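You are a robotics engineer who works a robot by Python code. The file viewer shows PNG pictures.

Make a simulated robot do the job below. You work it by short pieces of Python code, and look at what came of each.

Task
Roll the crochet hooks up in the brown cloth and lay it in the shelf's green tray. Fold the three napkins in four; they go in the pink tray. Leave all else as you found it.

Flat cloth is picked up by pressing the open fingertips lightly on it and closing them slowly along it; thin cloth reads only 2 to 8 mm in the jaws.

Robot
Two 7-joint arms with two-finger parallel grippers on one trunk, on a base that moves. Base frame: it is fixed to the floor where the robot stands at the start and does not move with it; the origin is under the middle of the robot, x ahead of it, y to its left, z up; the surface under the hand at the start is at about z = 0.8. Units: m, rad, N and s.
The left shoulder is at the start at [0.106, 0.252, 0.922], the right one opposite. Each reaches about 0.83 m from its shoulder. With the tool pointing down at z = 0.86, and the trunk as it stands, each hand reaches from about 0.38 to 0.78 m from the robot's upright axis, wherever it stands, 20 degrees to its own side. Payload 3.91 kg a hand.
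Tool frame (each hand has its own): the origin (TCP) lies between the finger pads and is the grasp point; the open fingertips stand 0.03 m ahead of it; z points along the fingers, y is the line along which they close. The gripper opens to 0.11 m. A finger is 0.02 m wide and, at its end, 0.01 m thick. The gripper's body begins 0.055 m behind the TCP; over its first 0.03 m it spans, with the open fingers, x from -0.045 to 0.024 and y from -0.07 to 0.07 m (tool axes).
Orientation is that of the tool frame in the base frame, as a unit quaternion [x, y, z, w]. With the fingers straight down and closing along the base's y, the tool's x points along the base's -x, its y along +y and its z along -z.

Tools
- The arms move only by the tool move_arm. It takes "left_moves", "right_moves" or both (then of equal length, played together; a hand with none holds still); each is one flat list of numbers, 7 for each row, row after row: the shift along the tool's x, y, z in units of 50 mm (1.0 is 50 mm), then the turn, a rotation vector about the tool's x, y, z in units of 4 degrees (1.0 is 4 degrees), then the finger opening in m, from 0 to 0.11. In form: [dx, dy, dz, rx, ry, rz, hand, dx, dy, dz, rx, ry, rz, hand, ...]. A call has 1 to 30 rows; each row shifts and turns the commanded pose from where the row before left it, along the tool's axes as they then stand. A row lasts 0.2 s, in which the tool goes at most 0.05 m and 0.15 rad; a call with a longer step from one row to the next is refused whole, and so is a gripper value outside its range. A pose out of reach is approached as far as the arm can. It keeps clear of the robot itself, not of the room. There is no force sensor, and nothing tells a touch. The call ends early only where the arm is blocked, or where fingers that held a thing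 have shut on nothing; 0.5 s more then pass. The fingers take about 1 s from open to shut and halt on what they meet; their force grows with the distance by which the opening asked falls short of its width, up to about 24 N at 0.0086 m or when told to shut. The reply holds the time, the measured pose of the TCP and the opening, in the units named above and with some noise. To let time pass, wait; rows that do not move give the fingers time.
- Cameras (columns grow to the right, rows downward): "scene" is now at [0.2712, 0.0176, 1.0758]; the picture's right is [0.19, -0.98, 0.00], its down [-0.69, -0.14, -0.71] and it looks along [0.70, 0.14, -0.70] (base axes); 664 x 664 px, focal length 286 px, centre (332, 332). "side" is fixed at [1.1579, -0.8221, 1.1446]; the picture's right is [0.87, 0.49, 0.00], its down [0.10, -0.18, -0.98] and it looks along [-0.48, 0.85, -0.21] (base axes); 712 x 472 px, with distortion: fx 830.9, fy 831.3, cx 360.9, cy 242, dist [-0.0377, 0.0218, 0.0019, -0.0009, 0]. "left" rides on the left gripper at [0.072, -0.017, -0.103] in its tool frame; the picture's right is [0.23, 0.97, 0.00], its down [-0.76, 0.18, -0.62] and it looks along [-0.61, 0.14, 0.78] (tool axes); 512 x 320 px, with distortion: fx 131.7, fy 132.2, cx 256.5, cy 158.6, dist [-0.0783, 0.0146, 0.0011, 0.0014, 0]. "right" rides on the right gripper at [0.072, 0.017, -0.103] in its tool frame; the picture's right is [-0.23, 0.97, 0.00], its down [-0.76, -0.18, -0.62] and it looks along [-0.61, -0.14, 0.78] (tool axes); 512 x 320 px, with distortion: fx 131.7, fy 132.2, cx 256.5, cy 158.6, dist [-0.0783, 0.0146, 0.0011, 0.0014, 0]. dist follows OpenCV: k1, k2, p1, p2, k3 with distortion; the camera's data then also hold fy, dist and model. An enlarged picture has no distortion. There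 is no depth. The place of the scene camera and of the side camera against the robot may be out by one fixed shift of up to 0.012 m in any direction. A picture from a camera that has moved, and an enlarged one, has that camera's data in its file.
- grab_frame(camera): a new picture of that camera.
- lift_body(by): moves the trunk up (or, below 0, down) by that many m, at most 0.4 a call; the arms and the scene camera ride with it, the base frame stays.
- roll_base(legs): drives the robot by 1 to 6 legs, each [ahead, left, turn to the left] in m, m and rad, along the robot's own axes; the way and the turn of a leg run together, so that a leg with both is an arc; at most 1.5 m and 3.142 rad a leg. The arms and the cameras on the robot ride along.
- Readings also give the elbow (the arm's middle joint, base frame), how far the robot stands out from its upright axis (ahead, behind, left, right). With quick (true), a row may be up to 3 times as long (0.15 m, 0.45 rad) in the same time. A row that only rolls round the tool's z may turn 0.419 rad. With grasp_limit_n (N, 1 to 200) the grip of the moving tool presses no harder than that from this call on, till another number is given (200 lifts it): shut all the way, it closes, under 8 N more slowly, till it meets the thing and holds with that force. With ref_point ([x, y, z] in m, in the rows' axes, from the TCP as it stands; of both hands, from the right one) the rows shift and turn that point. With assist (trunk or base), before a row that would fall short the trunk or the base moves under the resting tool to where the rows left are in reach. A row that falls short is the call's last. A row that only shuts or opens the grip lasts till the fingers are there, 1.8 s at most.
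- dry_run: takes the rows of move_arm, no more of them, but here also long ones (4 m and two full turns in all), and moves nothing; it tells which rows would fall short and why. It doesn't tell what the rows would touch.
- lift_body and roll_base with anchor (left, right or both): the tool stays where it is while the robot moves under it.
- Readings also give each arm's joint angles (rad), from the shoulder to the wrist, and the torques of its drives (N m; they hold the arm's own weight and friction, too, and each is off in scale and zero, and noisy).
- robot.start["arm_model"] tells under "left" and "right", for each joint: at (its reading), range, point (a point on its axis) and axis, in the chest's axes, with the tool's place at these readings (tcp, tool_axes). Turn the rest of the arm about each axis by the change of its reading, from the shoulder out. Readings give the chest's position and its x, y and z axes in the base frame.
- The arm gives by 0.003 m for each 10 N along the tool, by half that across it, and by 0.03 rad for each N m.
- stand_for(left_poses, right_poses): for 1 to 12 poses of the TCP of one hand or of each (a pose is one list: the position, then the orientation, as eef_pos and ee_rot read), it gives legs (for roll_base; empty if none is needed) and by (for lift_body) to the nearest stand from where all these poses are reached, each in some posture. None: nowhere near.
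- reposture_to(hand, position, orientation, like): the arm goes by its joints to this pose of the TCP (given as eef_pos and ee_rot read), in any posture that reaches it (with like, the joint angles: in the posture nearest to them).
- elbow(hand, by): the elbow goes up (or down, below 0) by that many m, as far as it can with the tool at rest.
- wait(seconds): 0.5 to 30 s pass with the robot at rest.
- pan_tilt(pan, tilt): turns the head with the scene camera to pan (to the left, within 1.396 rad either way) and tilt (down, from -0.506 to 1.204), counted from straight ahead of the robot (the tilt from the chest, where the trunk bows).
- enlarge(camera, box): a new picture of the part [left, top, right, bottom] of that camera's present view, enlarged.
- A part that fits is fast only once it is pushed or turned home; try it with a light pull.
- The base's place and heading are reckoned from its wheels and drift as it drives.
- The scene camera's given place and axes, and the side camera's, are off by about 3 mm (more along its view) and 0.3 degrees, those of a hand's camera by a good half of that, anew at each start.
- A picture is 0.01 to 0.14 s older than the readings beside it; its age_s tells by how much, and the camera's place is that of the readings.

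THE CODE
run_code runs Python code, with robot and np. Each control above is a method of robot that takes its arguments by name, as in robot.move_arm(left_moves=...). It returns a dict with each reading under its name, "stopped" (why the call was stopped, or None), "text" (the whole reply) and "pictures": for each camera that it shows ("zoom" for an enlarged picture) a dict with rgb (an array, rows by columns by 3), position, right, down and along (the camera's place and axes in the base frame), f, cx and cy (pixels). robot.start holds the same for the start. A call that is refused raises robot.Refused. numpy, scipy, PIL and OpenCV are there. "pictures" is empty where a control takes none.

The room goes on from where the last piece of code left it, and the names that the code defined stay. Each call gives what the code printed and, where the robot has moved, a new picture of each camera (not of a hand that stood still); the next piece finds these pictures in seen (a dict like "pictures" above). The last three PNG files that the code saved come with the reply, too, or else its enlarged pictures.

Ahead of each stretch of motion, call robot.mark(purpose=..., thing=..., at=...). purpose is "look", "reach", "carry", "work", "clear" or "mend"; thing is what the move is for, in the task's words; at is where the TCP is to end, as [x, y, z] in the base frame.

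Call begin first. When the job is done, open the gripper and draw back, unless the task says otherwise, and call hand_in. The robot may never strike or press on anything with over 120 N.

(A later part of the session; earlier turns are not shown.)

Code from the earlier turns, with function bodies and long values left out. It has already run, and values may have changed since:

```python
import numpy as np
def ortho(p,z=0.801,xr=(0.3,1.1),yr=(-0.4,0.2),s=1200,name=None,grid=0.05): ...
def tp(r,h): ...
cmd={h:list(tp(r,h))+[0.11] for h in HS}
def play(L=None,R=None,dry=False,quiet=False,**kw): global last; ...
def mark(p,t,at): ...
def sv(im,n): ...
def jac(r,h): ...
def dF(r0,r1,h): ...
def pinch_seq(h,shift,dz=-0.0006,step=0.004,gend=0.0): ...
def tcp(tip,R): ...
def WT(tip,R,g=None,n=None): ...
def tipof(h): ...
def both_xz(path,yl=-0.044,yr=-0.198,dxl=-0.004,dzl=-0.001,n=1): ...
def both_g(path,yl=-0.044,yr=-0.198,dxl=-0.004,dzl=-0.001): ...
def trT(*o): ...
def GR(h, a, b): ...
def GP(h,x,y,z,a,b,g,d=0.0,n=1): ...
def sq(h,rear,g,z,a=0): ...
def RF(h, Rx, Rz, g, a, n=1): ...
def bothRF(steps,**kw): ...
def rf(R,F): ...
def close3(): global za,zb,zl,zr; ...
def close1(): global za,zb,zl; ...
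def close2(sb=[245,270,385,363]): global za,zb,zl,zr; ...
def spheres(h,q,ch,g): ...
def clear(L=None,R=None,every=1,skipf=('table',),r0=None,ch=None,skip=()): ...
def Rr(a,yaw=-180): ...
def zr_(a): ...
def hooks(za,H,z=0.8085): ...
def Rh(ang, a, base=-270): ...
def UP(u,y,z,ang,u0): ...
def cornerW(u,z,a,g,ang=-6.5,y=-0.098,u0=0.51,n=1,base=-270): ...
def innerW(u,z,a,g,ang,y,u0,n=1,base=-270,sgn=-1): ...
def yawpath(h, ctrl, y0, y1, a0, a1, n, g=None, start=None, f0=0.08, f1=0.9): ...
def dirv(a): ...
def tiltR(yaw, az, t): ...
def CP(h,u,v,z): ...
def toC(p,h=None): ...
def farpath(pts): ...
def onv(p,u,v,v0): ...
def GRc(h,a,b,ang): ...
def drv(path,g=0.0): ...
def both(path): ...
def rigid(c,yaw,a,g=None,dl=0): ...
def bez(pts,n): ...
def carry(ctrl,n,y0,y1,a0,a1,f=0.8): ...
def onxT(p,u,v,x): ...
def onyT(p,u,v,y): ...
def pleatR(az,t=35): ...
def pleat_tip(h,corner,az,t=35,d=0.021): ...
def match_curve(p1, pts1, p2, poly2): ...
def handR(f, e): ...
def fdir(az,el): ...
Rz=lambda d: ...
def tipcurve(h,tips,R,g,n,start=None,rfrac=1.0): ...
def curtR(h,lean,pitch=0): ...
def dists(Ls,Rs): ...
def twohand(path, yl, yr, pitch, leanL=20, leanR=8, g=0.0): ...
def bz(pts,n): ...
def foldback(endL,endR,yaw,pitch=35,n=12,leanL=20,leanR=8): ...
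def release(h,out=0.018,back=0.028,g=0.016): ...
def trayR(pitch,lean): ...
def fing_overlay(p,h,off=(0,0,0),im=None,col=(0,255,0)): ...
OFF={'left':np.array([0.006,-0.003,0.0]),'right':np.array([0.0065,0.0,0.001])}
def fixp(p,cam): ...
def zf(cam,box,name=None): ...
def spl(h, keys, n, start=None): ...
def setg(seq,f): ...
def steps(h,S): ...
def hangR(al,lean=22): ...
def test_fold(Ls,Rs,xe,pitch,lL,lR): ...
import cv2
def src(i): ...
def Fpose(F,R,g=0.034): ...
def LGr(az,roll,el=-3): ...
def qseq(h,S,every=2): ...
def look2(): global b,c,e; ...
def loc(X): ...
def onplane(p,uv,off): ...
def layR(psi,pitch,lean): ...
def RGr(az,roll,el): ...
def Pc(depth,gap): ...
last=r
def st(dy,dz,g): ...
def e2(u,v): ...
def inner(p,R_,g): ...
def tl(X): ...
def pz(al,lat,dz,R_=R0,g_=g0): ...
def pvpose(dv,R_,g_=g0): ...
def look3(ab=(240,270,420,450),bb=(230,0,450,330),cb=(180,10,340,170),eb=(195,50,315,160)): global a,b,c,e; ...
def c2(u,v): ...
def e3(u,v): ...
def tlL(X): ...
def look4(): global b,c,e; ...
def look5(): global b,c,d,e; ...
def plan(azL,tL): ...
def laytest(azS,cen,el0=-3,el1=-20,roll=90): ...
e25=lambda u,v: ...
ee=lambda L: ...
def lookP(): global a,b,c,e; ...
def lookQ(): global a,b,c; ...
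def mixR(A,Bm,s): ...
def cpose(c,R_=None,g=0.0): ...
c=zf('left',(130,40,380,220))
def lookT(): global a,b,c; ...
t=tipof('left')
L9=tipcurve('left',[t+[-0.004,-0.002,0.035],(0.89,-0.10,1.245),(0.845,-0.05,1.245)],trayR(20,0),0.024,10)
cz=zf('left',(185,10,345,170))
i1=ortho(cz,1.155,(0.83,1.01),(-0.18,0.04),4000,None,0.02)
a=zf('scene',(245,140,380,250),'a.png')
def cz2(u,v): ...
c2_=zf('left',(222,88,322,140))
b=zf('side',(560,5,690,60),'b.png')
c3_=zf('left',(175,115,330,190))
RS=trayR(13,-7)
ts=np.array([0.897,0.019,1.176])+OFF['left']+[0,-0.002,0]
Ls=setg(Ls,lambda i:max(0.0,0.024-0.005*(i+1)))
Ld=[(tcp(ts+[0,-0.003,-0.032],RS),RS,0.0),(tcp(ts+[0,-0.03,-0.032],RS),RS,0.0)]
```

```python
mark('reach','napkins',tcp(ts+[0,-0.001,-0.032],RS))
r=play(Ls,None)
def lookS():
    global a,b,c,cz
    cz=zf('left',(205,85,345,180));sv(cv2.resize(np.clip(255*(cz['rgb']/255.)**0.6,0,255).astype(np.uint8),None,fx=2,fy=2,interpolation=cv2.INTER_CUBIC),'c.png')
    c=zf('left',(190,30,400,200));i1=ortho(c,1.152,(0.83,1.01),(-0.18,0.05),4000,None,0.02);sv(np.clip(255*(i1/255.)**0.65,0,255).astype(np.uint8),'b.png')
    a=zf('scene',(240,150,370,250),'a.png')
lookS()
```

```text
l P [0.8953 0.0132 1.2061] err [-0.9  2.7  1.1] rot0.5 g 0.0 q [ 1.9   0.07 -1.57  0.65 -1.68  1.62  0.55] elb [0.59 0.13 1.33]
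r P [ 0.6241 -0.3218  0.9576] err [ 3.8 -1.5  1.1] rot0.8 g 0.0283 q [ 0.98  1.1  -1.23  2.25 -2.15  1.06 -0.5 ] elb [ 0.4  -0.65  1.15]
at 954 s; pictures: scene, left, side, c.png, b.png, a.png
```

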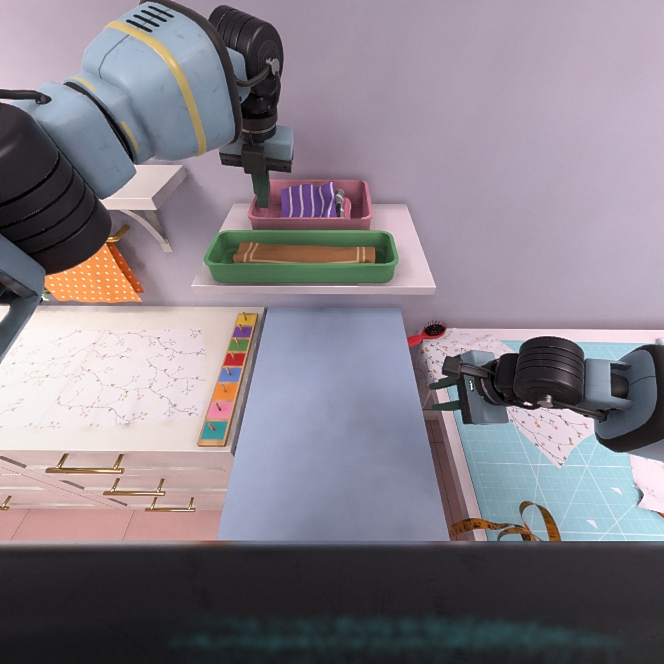

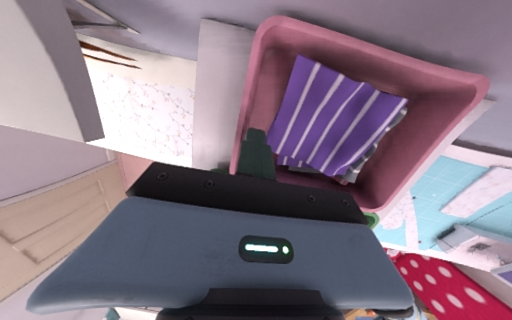

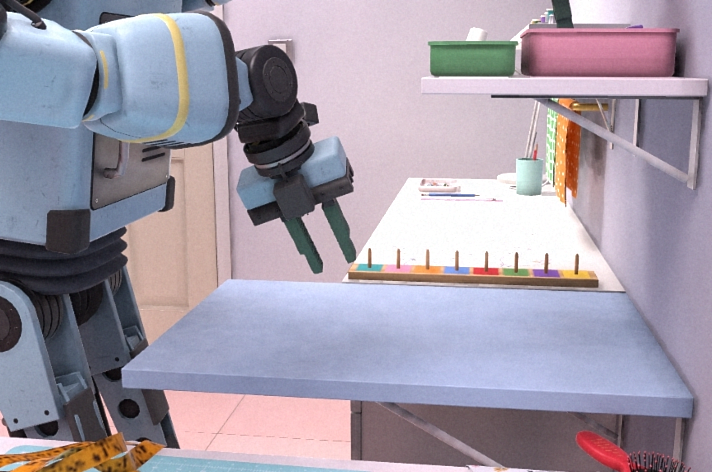

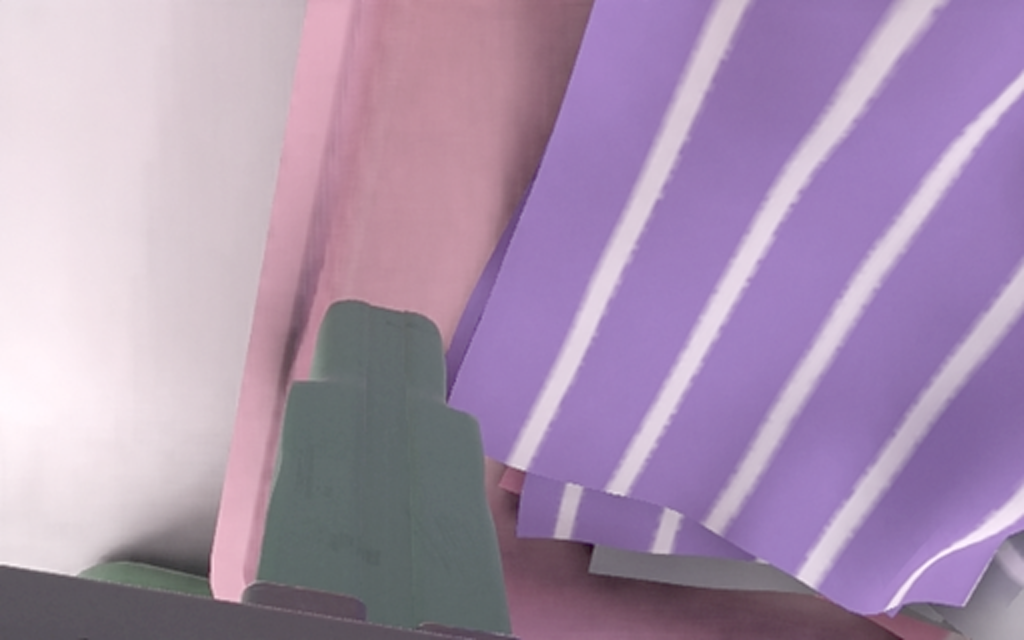

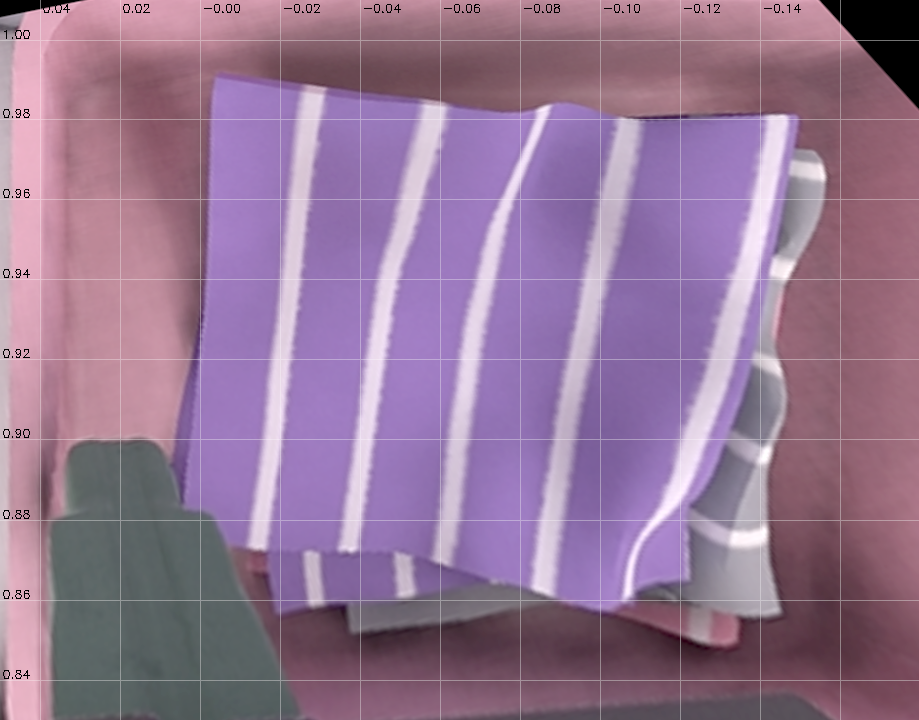

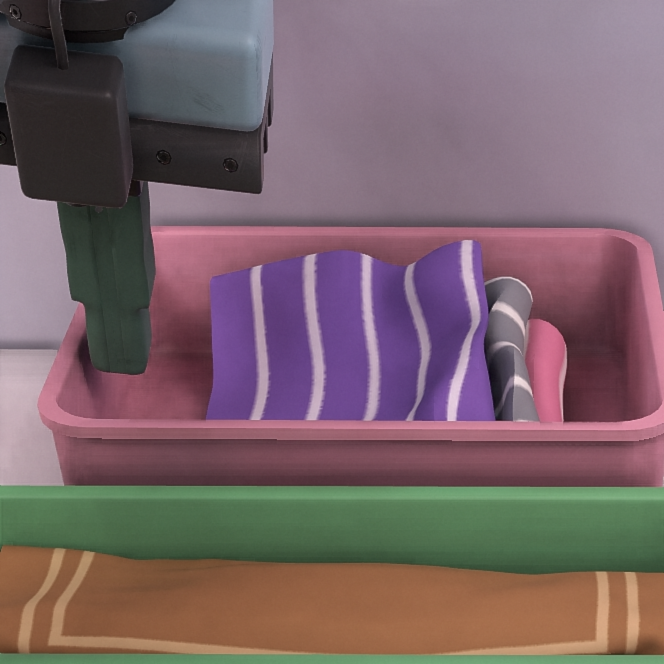

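```python
tq=ts+[0,0.0005,-0.0325]
Ls=[(tcp(p_,RS),RS,0.0) for p_ in [ts+[0,0.001,-0.008],ts+[0,0.001,-0.018],ts+[0,0.001,-0.027],tq+[0,0,0.001],tq+[0,-0.002,0],tq+[0,-0.006,0],tq+[0,-0.010,0],tq+[0,-0.014,0],tq+[0,-0.017,0]]]
mark('work','napkins',Ls[-1][0])
r=play(Ls,None);lookS()
```

```text
l P [ 0.8954 -0.0036  1.1734] err [-0.8  2.5  0.9] rot0.5 g 0.0 q [ 1.86  0.05 -1.58  0.67 -1.69  1.58  0.6 ] elb [0.59 0.13 1.32]
r P [ 0.624  -0.3218  0.9575] err [ 3.7 -1.6  1. ] rot0.8 g 0.0283 q [ 0.98  1.1  -1.23  2.25 -2.15  1.06 -0.5 ] elb [ 0.4  -0.65  1.15]
at 956 s; pictures: scene, left, side, c.png, b.png, a.png
```

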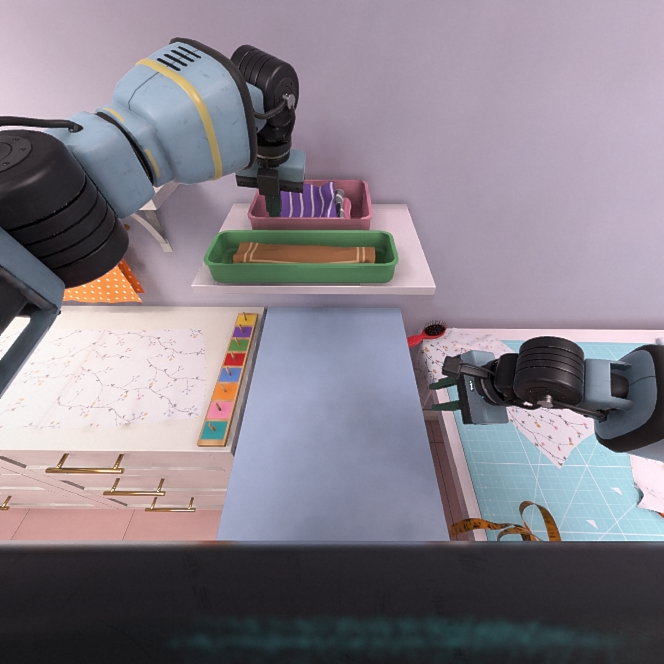

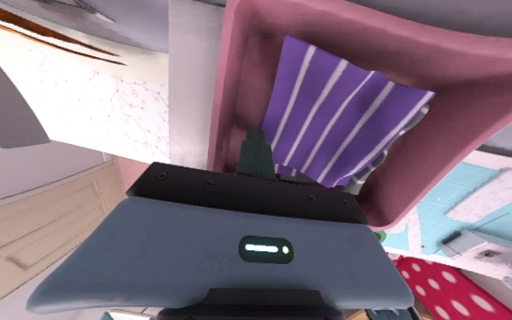

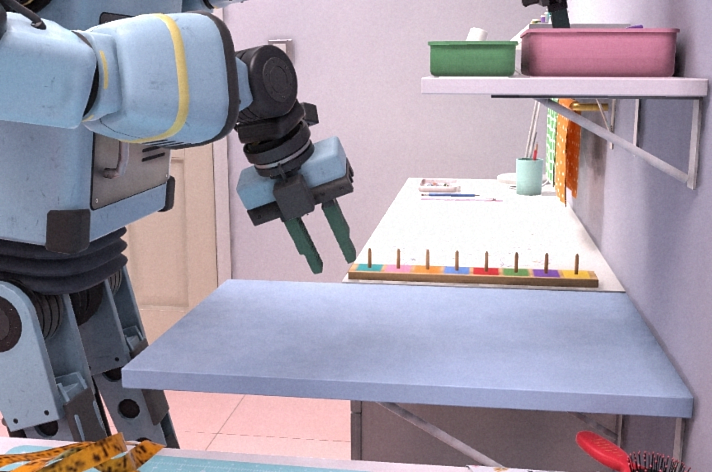

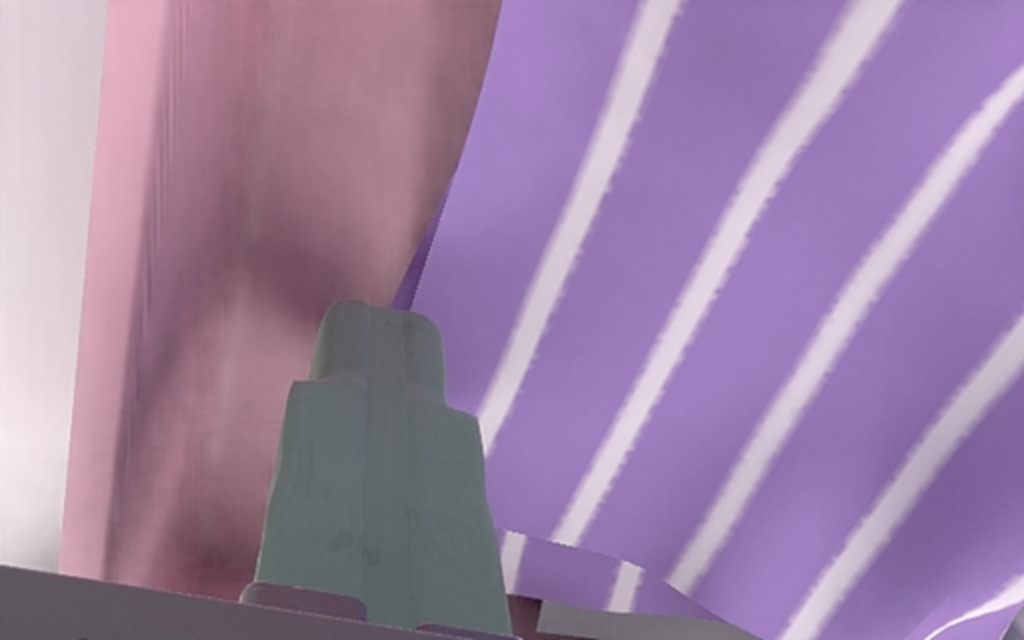

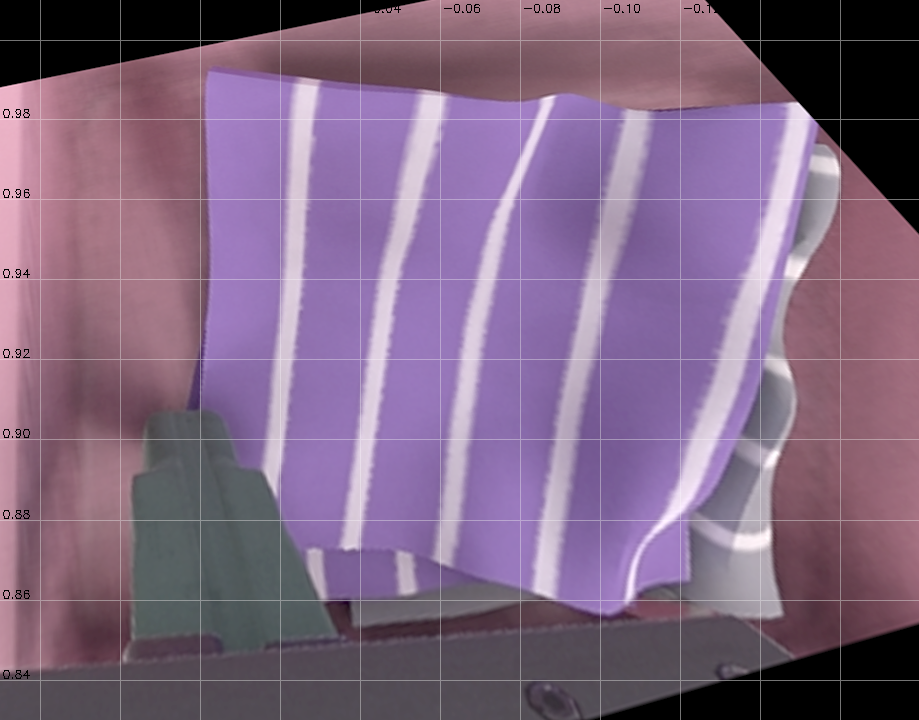

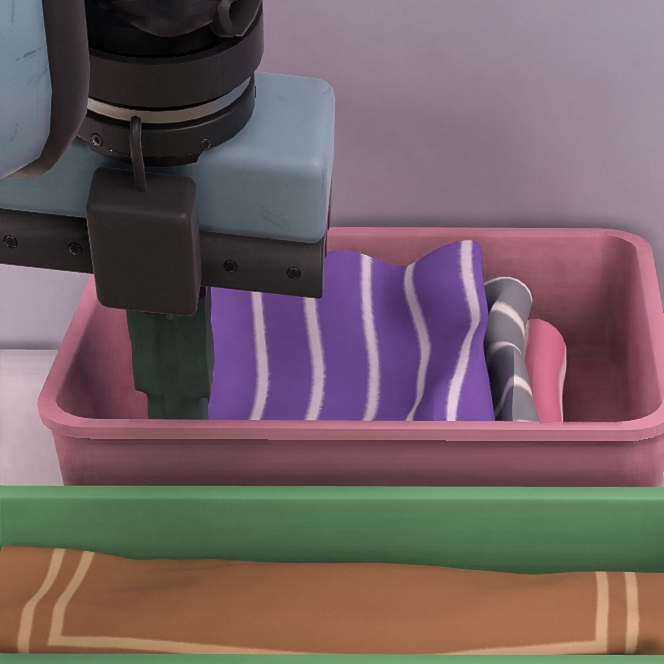

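```python
RS2=trayR(11,-2)
t=tipof('left');print(t)
tr0=t+[-0.002,-0.002,-0.004]
Ls=[(tcp(t+[-0.001,-0.001,0.0005],mixR(RS,RS2,0.5)),mixR(RS,RS2,0.5),0.0),(tcp(tr0+[0,0,0.003],RS2),RS2,0.0),(tcp(tr0+[0,0,0.001],RS2),RS2,0.0),(tcp(tr0,RS2),RS2,0.0)]
tq0=np.array(last['left_joint torques']) if 'left_joint torques' in last else None
print([k for k in last if k.startswith('left')])
mark('mend','napkins',Ls[-1][0])
r=play(Ls,None);lookS()
```

```text
[ 0.903  -0.0025  1.1435]
['left_eef_pos', 'left_ee_rot', 'left_grip_width', 'left_joint angles', 'left_joint torques', 'left_elbow', "left joints allow a turn about the tool's z of"]
l P [ 0.8941 -0.0029  1.1695] err [-1.2  2.6  0.6] rot0.2 g 0.0 q [ 1.84  0.07 -1.54  0.66 -1.64  1.58  0.58] elb [0.59 0.13 1.31]
r P [ 0.6241 -0.3218  0.9575] err [ 3.8 -1.5  1. ] rot0.8 g 0.0283 q [ 0.98  1.1  -1.23  2.25 -2.15  1.06 -0.5 ] elb [ 0.4  -0.65  1.15]
at 958 s; pictures: scene, left, side, c.png, b.png, a.png
```

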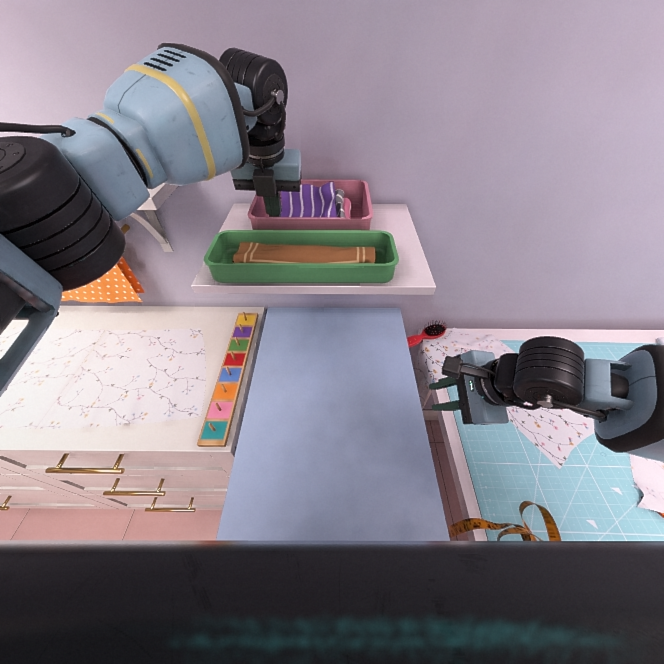

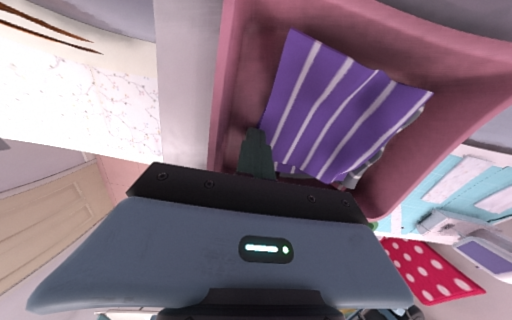

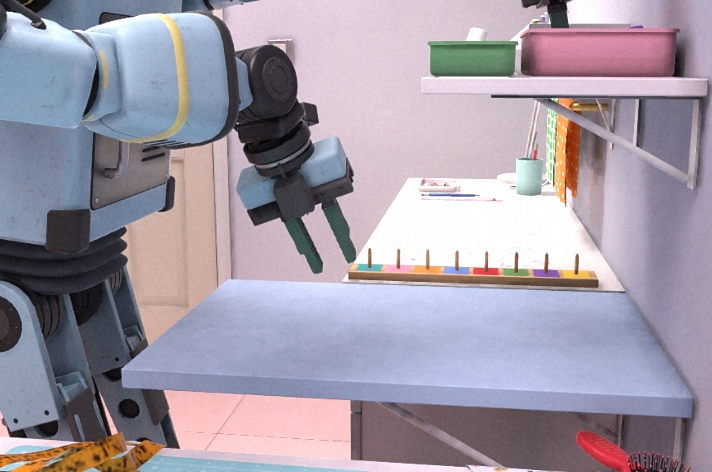

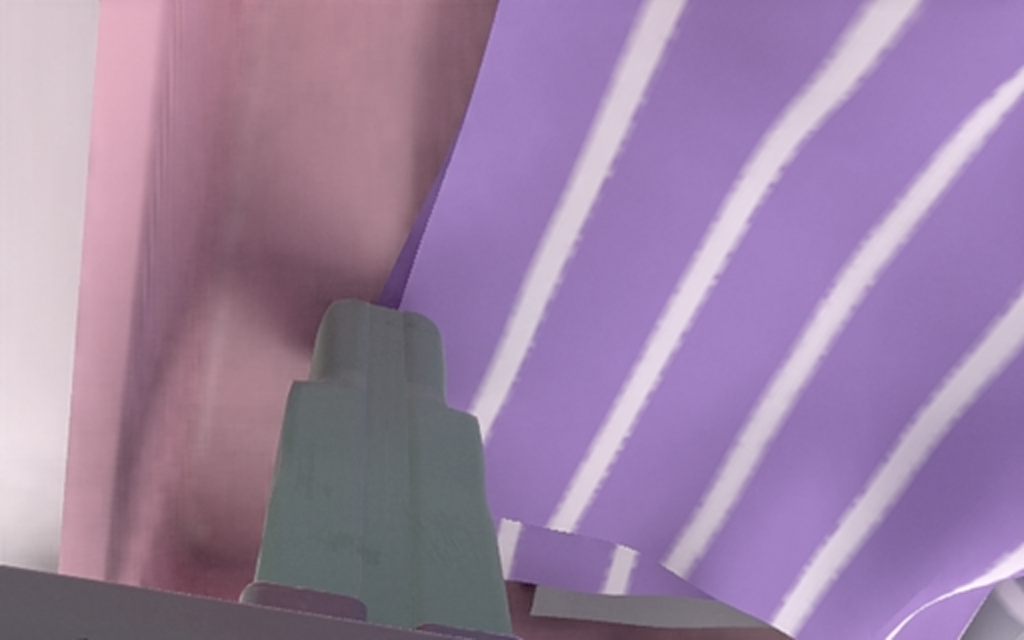

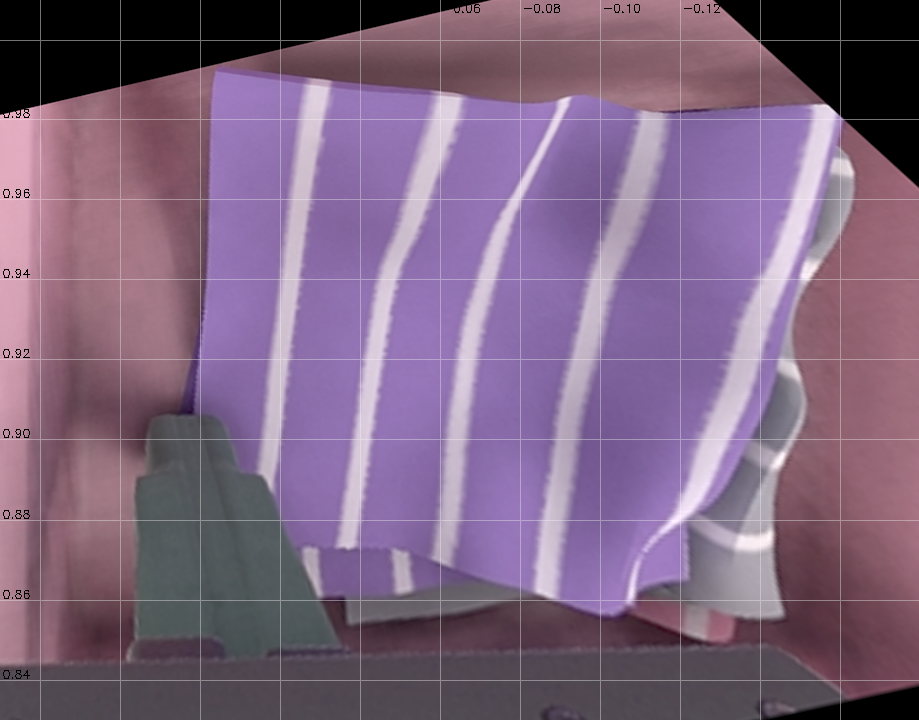

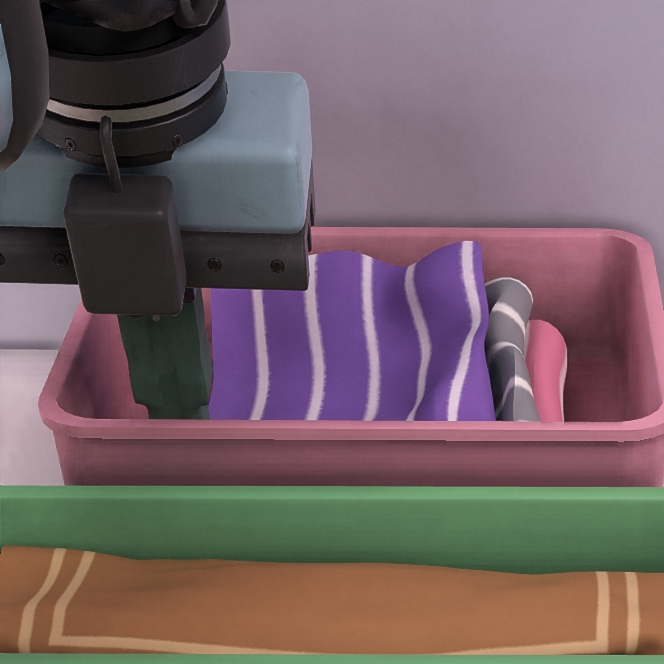

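```python
def ez(): return (tp(last,'left')[0]-cmd['left'][0])[2]*1000
tqa=np.array(last['left_joint torques'])
for dz_ in (-0.0025,-0.004,-0.0055,-0.007):
    Ls=[(tcp(tr0+[0,-0.001,dz_],RS2),RS2,0.0)]
    r=play(Ls,None,quiet=True);print(dz_,round(ez(),1),np.round(np.array(last['left_joint torques'])-tqa,2))
    if ez()>1.3: break
lookS()
```

```text
-0.0025 1.4 [-0.84 -1.21  0.07 -0.36  0.07  0.   -0.04]
at 958 s; pictures: scene, side, c.png, b.png, a.png
```

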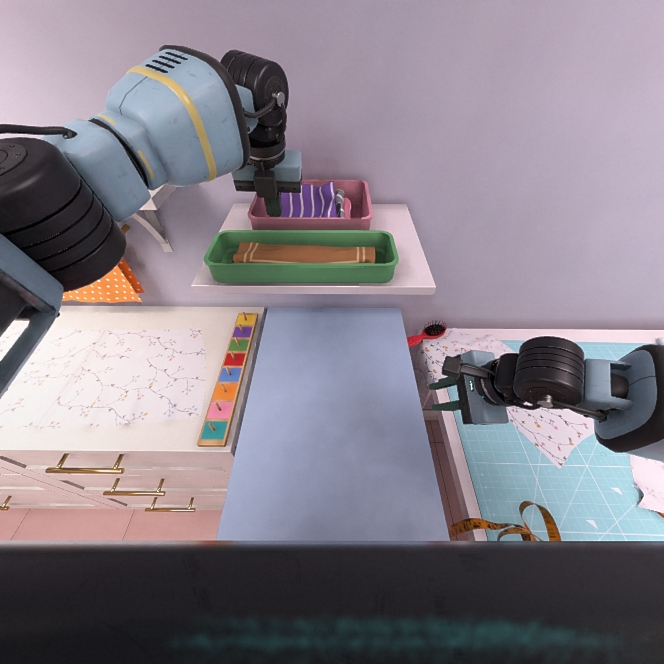

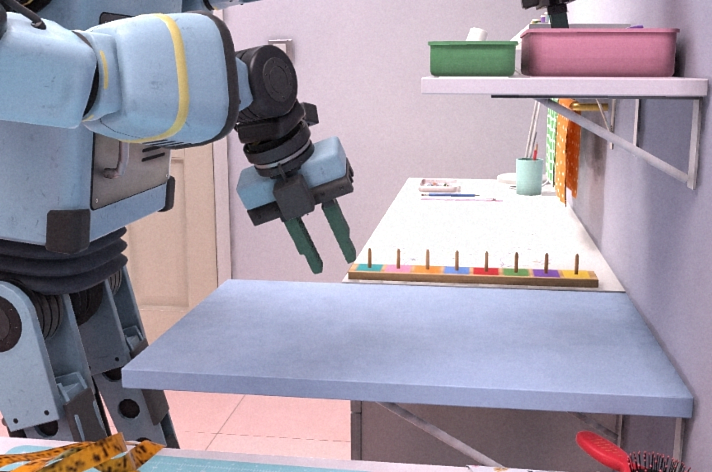

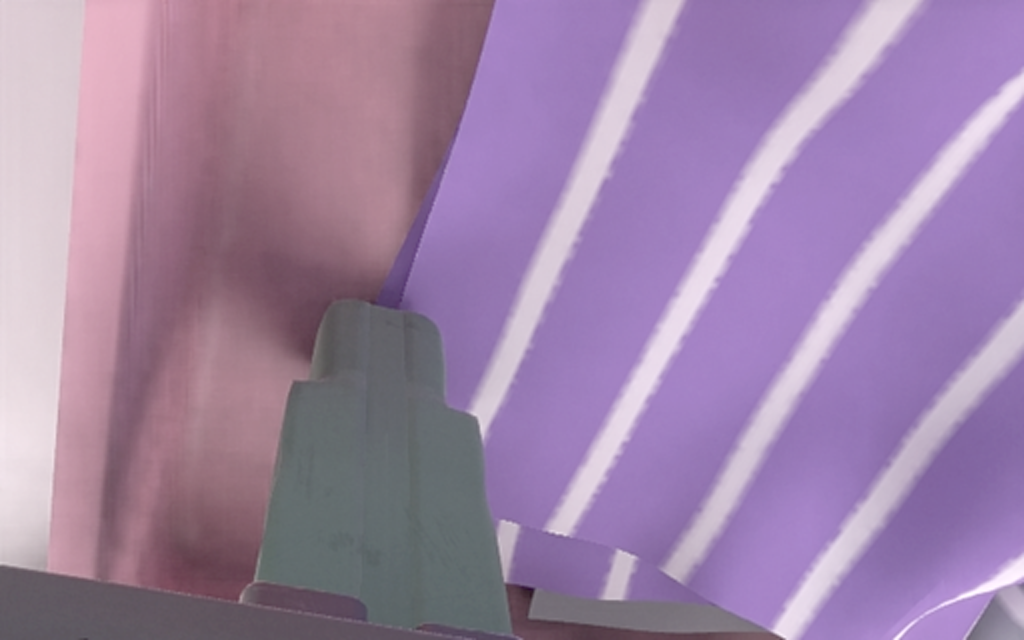

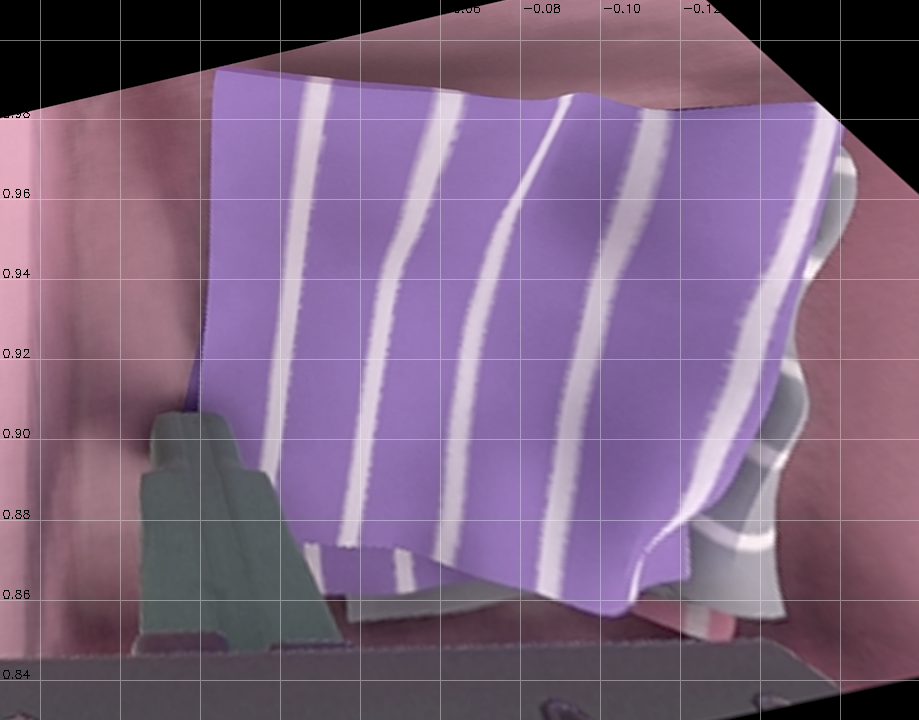

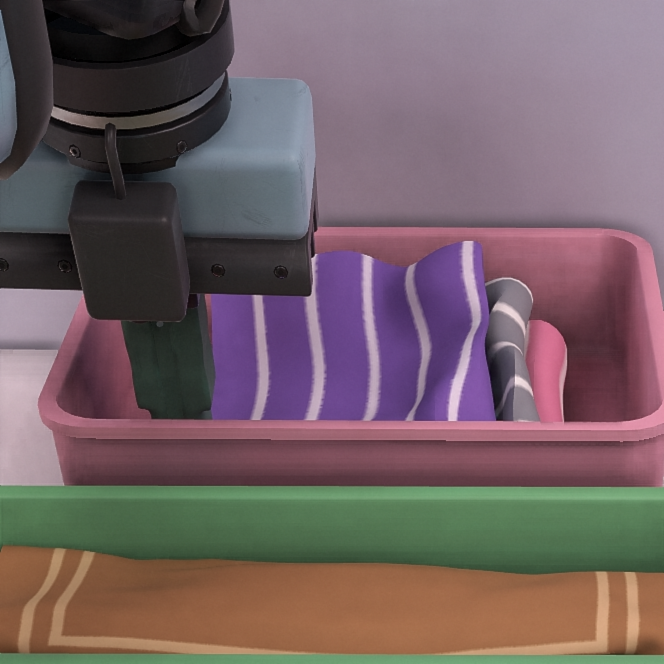

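```python
t=tipof('left');a0=a
Ls=[(tcp(t+d_,RS2),RS2,0.0) for d_ in ([-0.002,-0.001,-0.0005],[-0.005,-0.002,-0.0005],[-0.008,-0.0035,-0.0005],[-0.010,-0.0045,-0.0005])]
r=play(Ls,None);print(np.round(np.array(last['left_joint torques'])-tqa,2));lookS()
```

```text
l P [ 0.8843 -0.0082  1.1673] err [-0.9  2.9  1.4] rot0.1 g 0.0 q [ 1.84  0.11 -1.54  0.76 -1.65  1.58  0.64] elb [0.59 0.15 1.31]
r P [ 0.6238 -0.3217  0.9575] err [ 3.5 -1.5  1. ] rot0.8 g 0.0283 q [ 0.98  1.1  -1.23  2.25 -2.15  1.06 -0.5 ] elb [ 0.4  -0.65  1.15]
[-2.14 -0.54  0.47 -0.24  0.21  0.25 -0.05]
at 959 s; pictures: scene, left, side, c.png, b.png, a.png
```

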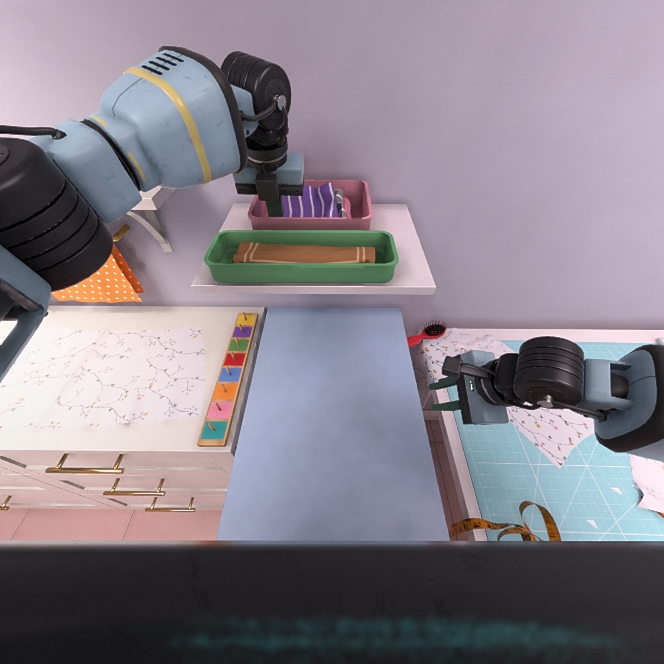

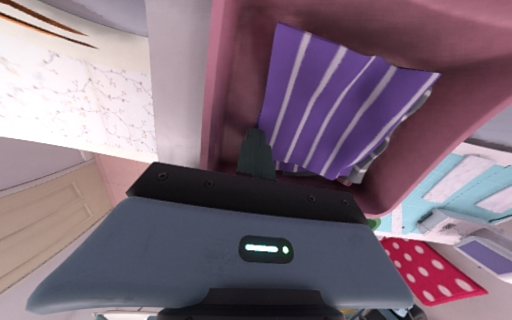

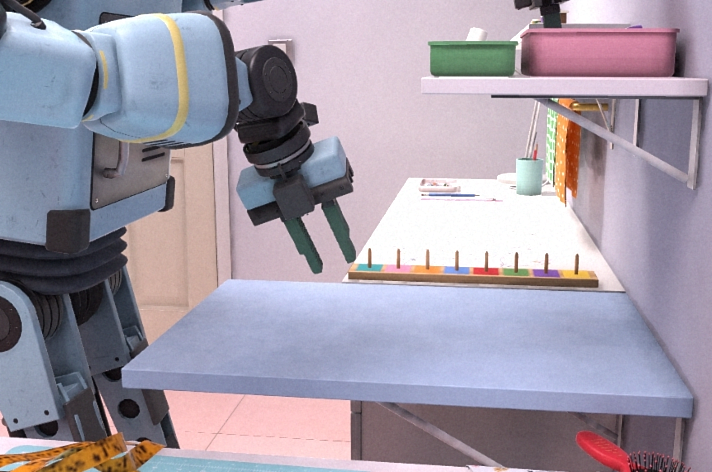

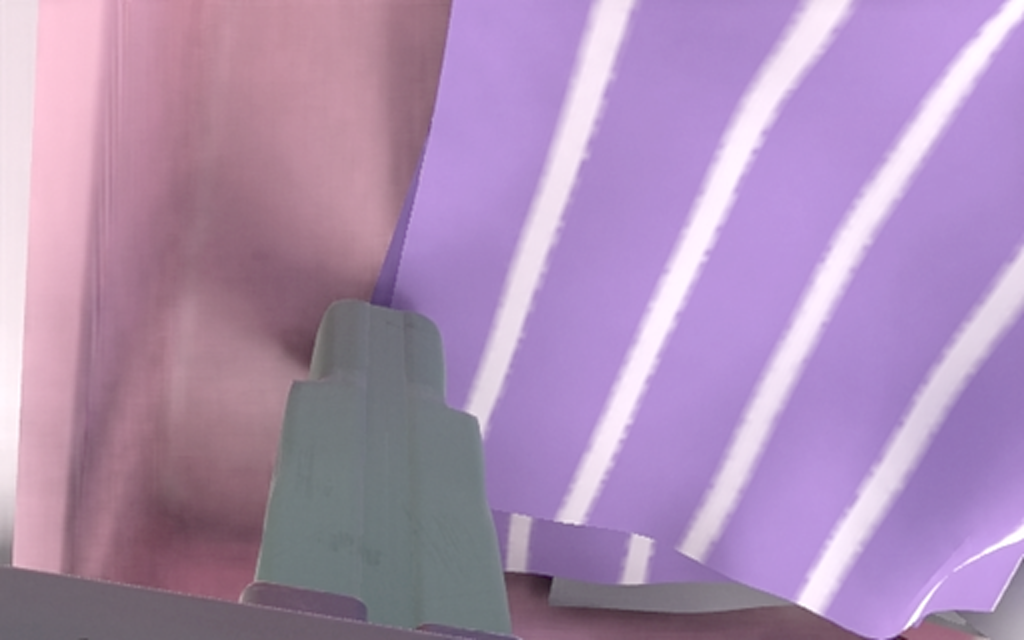

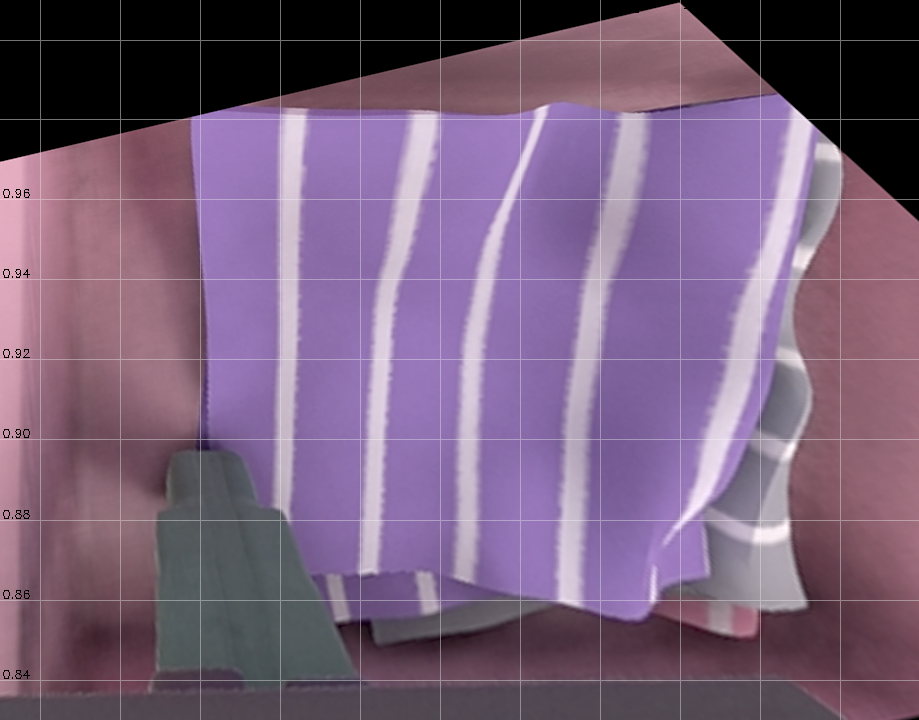

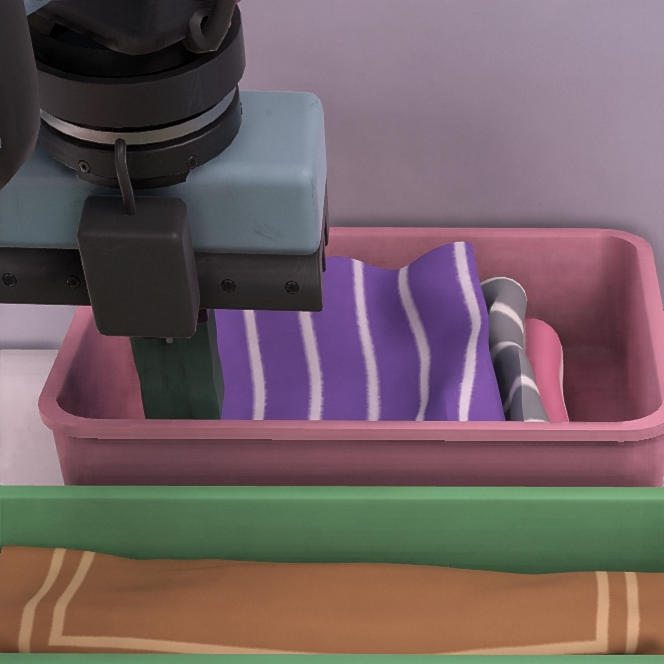

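```python
t=tipof('left')
Ls=[(tcp(t+d_,RS2),RS2,0.0) for d_ in ([0.003,0.001,0],[0.007,0.003,0],[0.011,0.0045,0],[0.014,0.0055,0],[0.014,0.0055,0.005])]
RK=Rz(-20)@trayR(6,0);print(np.round(RK,2))
tk=np.array([0.872,-0.026,1.20])+OFF['left']+[0,-0.002,0]
L2=tipcurve('left',[t+[0.012,0.004,0.04],tk+[0.004,0.006,0.0],tk],RK,0.040,9,start=Ls[-1])
L2=setg(L2,lambda i:[0,0,0,0.008,0.018,0.028,0.036,0.04,0.04][i])
Ld=[(tcp(tk+[0,0,-0.062],RK),RK,0.04)]
clear(Ls+L2,None,skip=('pink',));clear(Ls+L2+Ld,None,skip=('pink',));play(Ls+L2+Ld,None,dry=True)
```

```text
[[ 0.93 -0.34  0.1 ]
 [-0.34 -0.94 -0.04]
 [ 0.1   0.   -0.99]]
{('left', 'shelf'): (np.float64(0.003), 0, 'fing'), ('left', 'wall'): (np.float64(0.033), 7, 'cam'), ('left', 'pn'): (np.float64(0.019), 13, 'fing'), ('left', 'pl'): (np.float64(0.022), 10, 'fing')} jointmargin {'left': np.float64(0.33)}
{('left', 'shelf'): (np.float64(0.003), 0, 'fing'), ('left', 'wall'): (np.float64(0.033), 7, 'cam'), ('left', 'green'): (np.float64(0.026), 14, 'fing'), ('left', 'pn'): (np.float64(0.009), 14, 'fing'), ('left', 'pl'): (np.float64(0.022), 10, 'fing')} jointmargin {'left': np.float64(0.33)}
15 rows: every row is in reach
at 959 s; pictures: scene, side
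```

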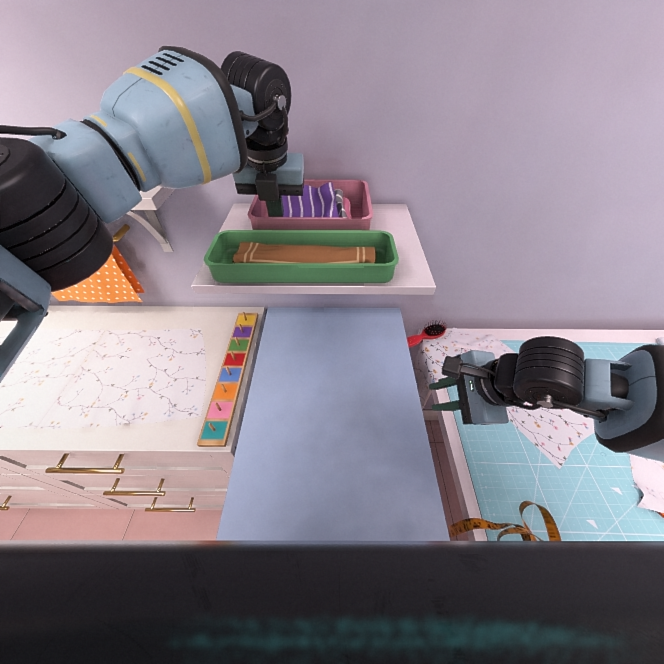

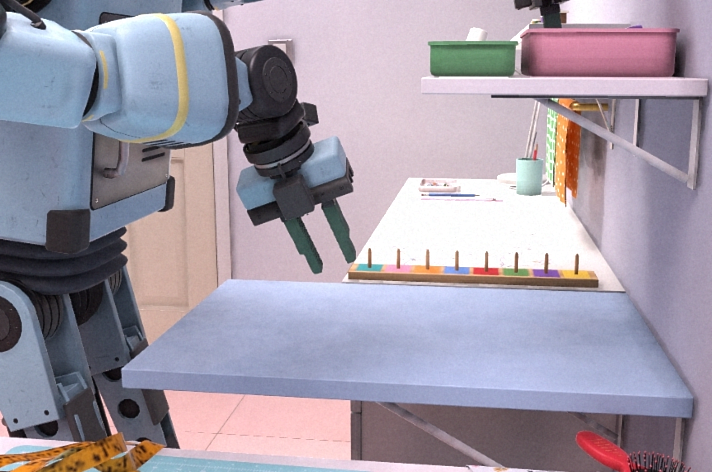

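```python
tk=np.array([0.872,-0.026,1.18])+OFF['left']+[0,-0.002,0]
L2=tipcurve('left',[t+[0.012,0.004,0.035],tk+[0.004,0.006,0.002],tk],RK,0.040,9,start=Ls[-1])
L2=setg(L2,lambda i:[0,0,0,0.008,0.018,0.028,0.036,0.04,0.04][i])
clear(Ls+L2,None,skip=('pink',))
mark('mend','napkins',L2[-1][0])
r=play(Ls+L2,None)
def lookK(z=1.140):
    global a,b,c,cz
    cz=zf('left',(205,90,315,180));sv(cv2.resize(np.clip(255*(cz['rgb']/255.)**0.55,0,255).astype(np.uint8),None,fx=2,fy=2,interpolation=cv2.INTER_CUBIC),'c.png')
    i1=ortho(cz,z,(0.825,0.915),(-0.10,0.03),7000,None,0.01);sv(np.clip(255*(i1/255.)**0.55,0,255).astype(np.uint8),'b.png')
    c=zf('left',(190,10,420,200));sv(cv2.resize(np.clip(255*(c['rgb']/255.)**0.7,0,255).astype(np.uint8),None,fx=2,fy=2,interpolation=cv2.INTER_CUBIC),'a.png')
lookK()
```

```text
{('left', 'shelf'): (np.float64(0.003), 0, 'fing'), ('left', 'wall'): (np.float64(0.033), 7, 'cam'), ('left', 'green'): (np.float64(0.031), 13, 'fing'), ('left', 'pn'): (np.float64(0.014), 13, 'fing'), ('left', 'pl'): (np.float64(0.022), 10, 'fing')} jointmargin {'left': np.float64(0.37)}
l P [ 0.8741 -0.0274  1.2107] err [-0.9  2.6  0.9] rot0.4 g 0.04 q [ 1.9  -0.01 -1.48  0.51 -1.56  1.7   0.18] elb [0.58 0.11 1.33]
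r P [ 0.6239 -0.3215  0.9576] err [ 3.6 -1.2  1.1] rot0.8 g 0.0283 q [ 0.98  1.1  -1.23  2.25 -2.15  1.06 -0.5 ] elb [ 0.4  -0.65  1.15]
at 963 s; pictures: scene, left, side, c.png, b.png, a.png
```

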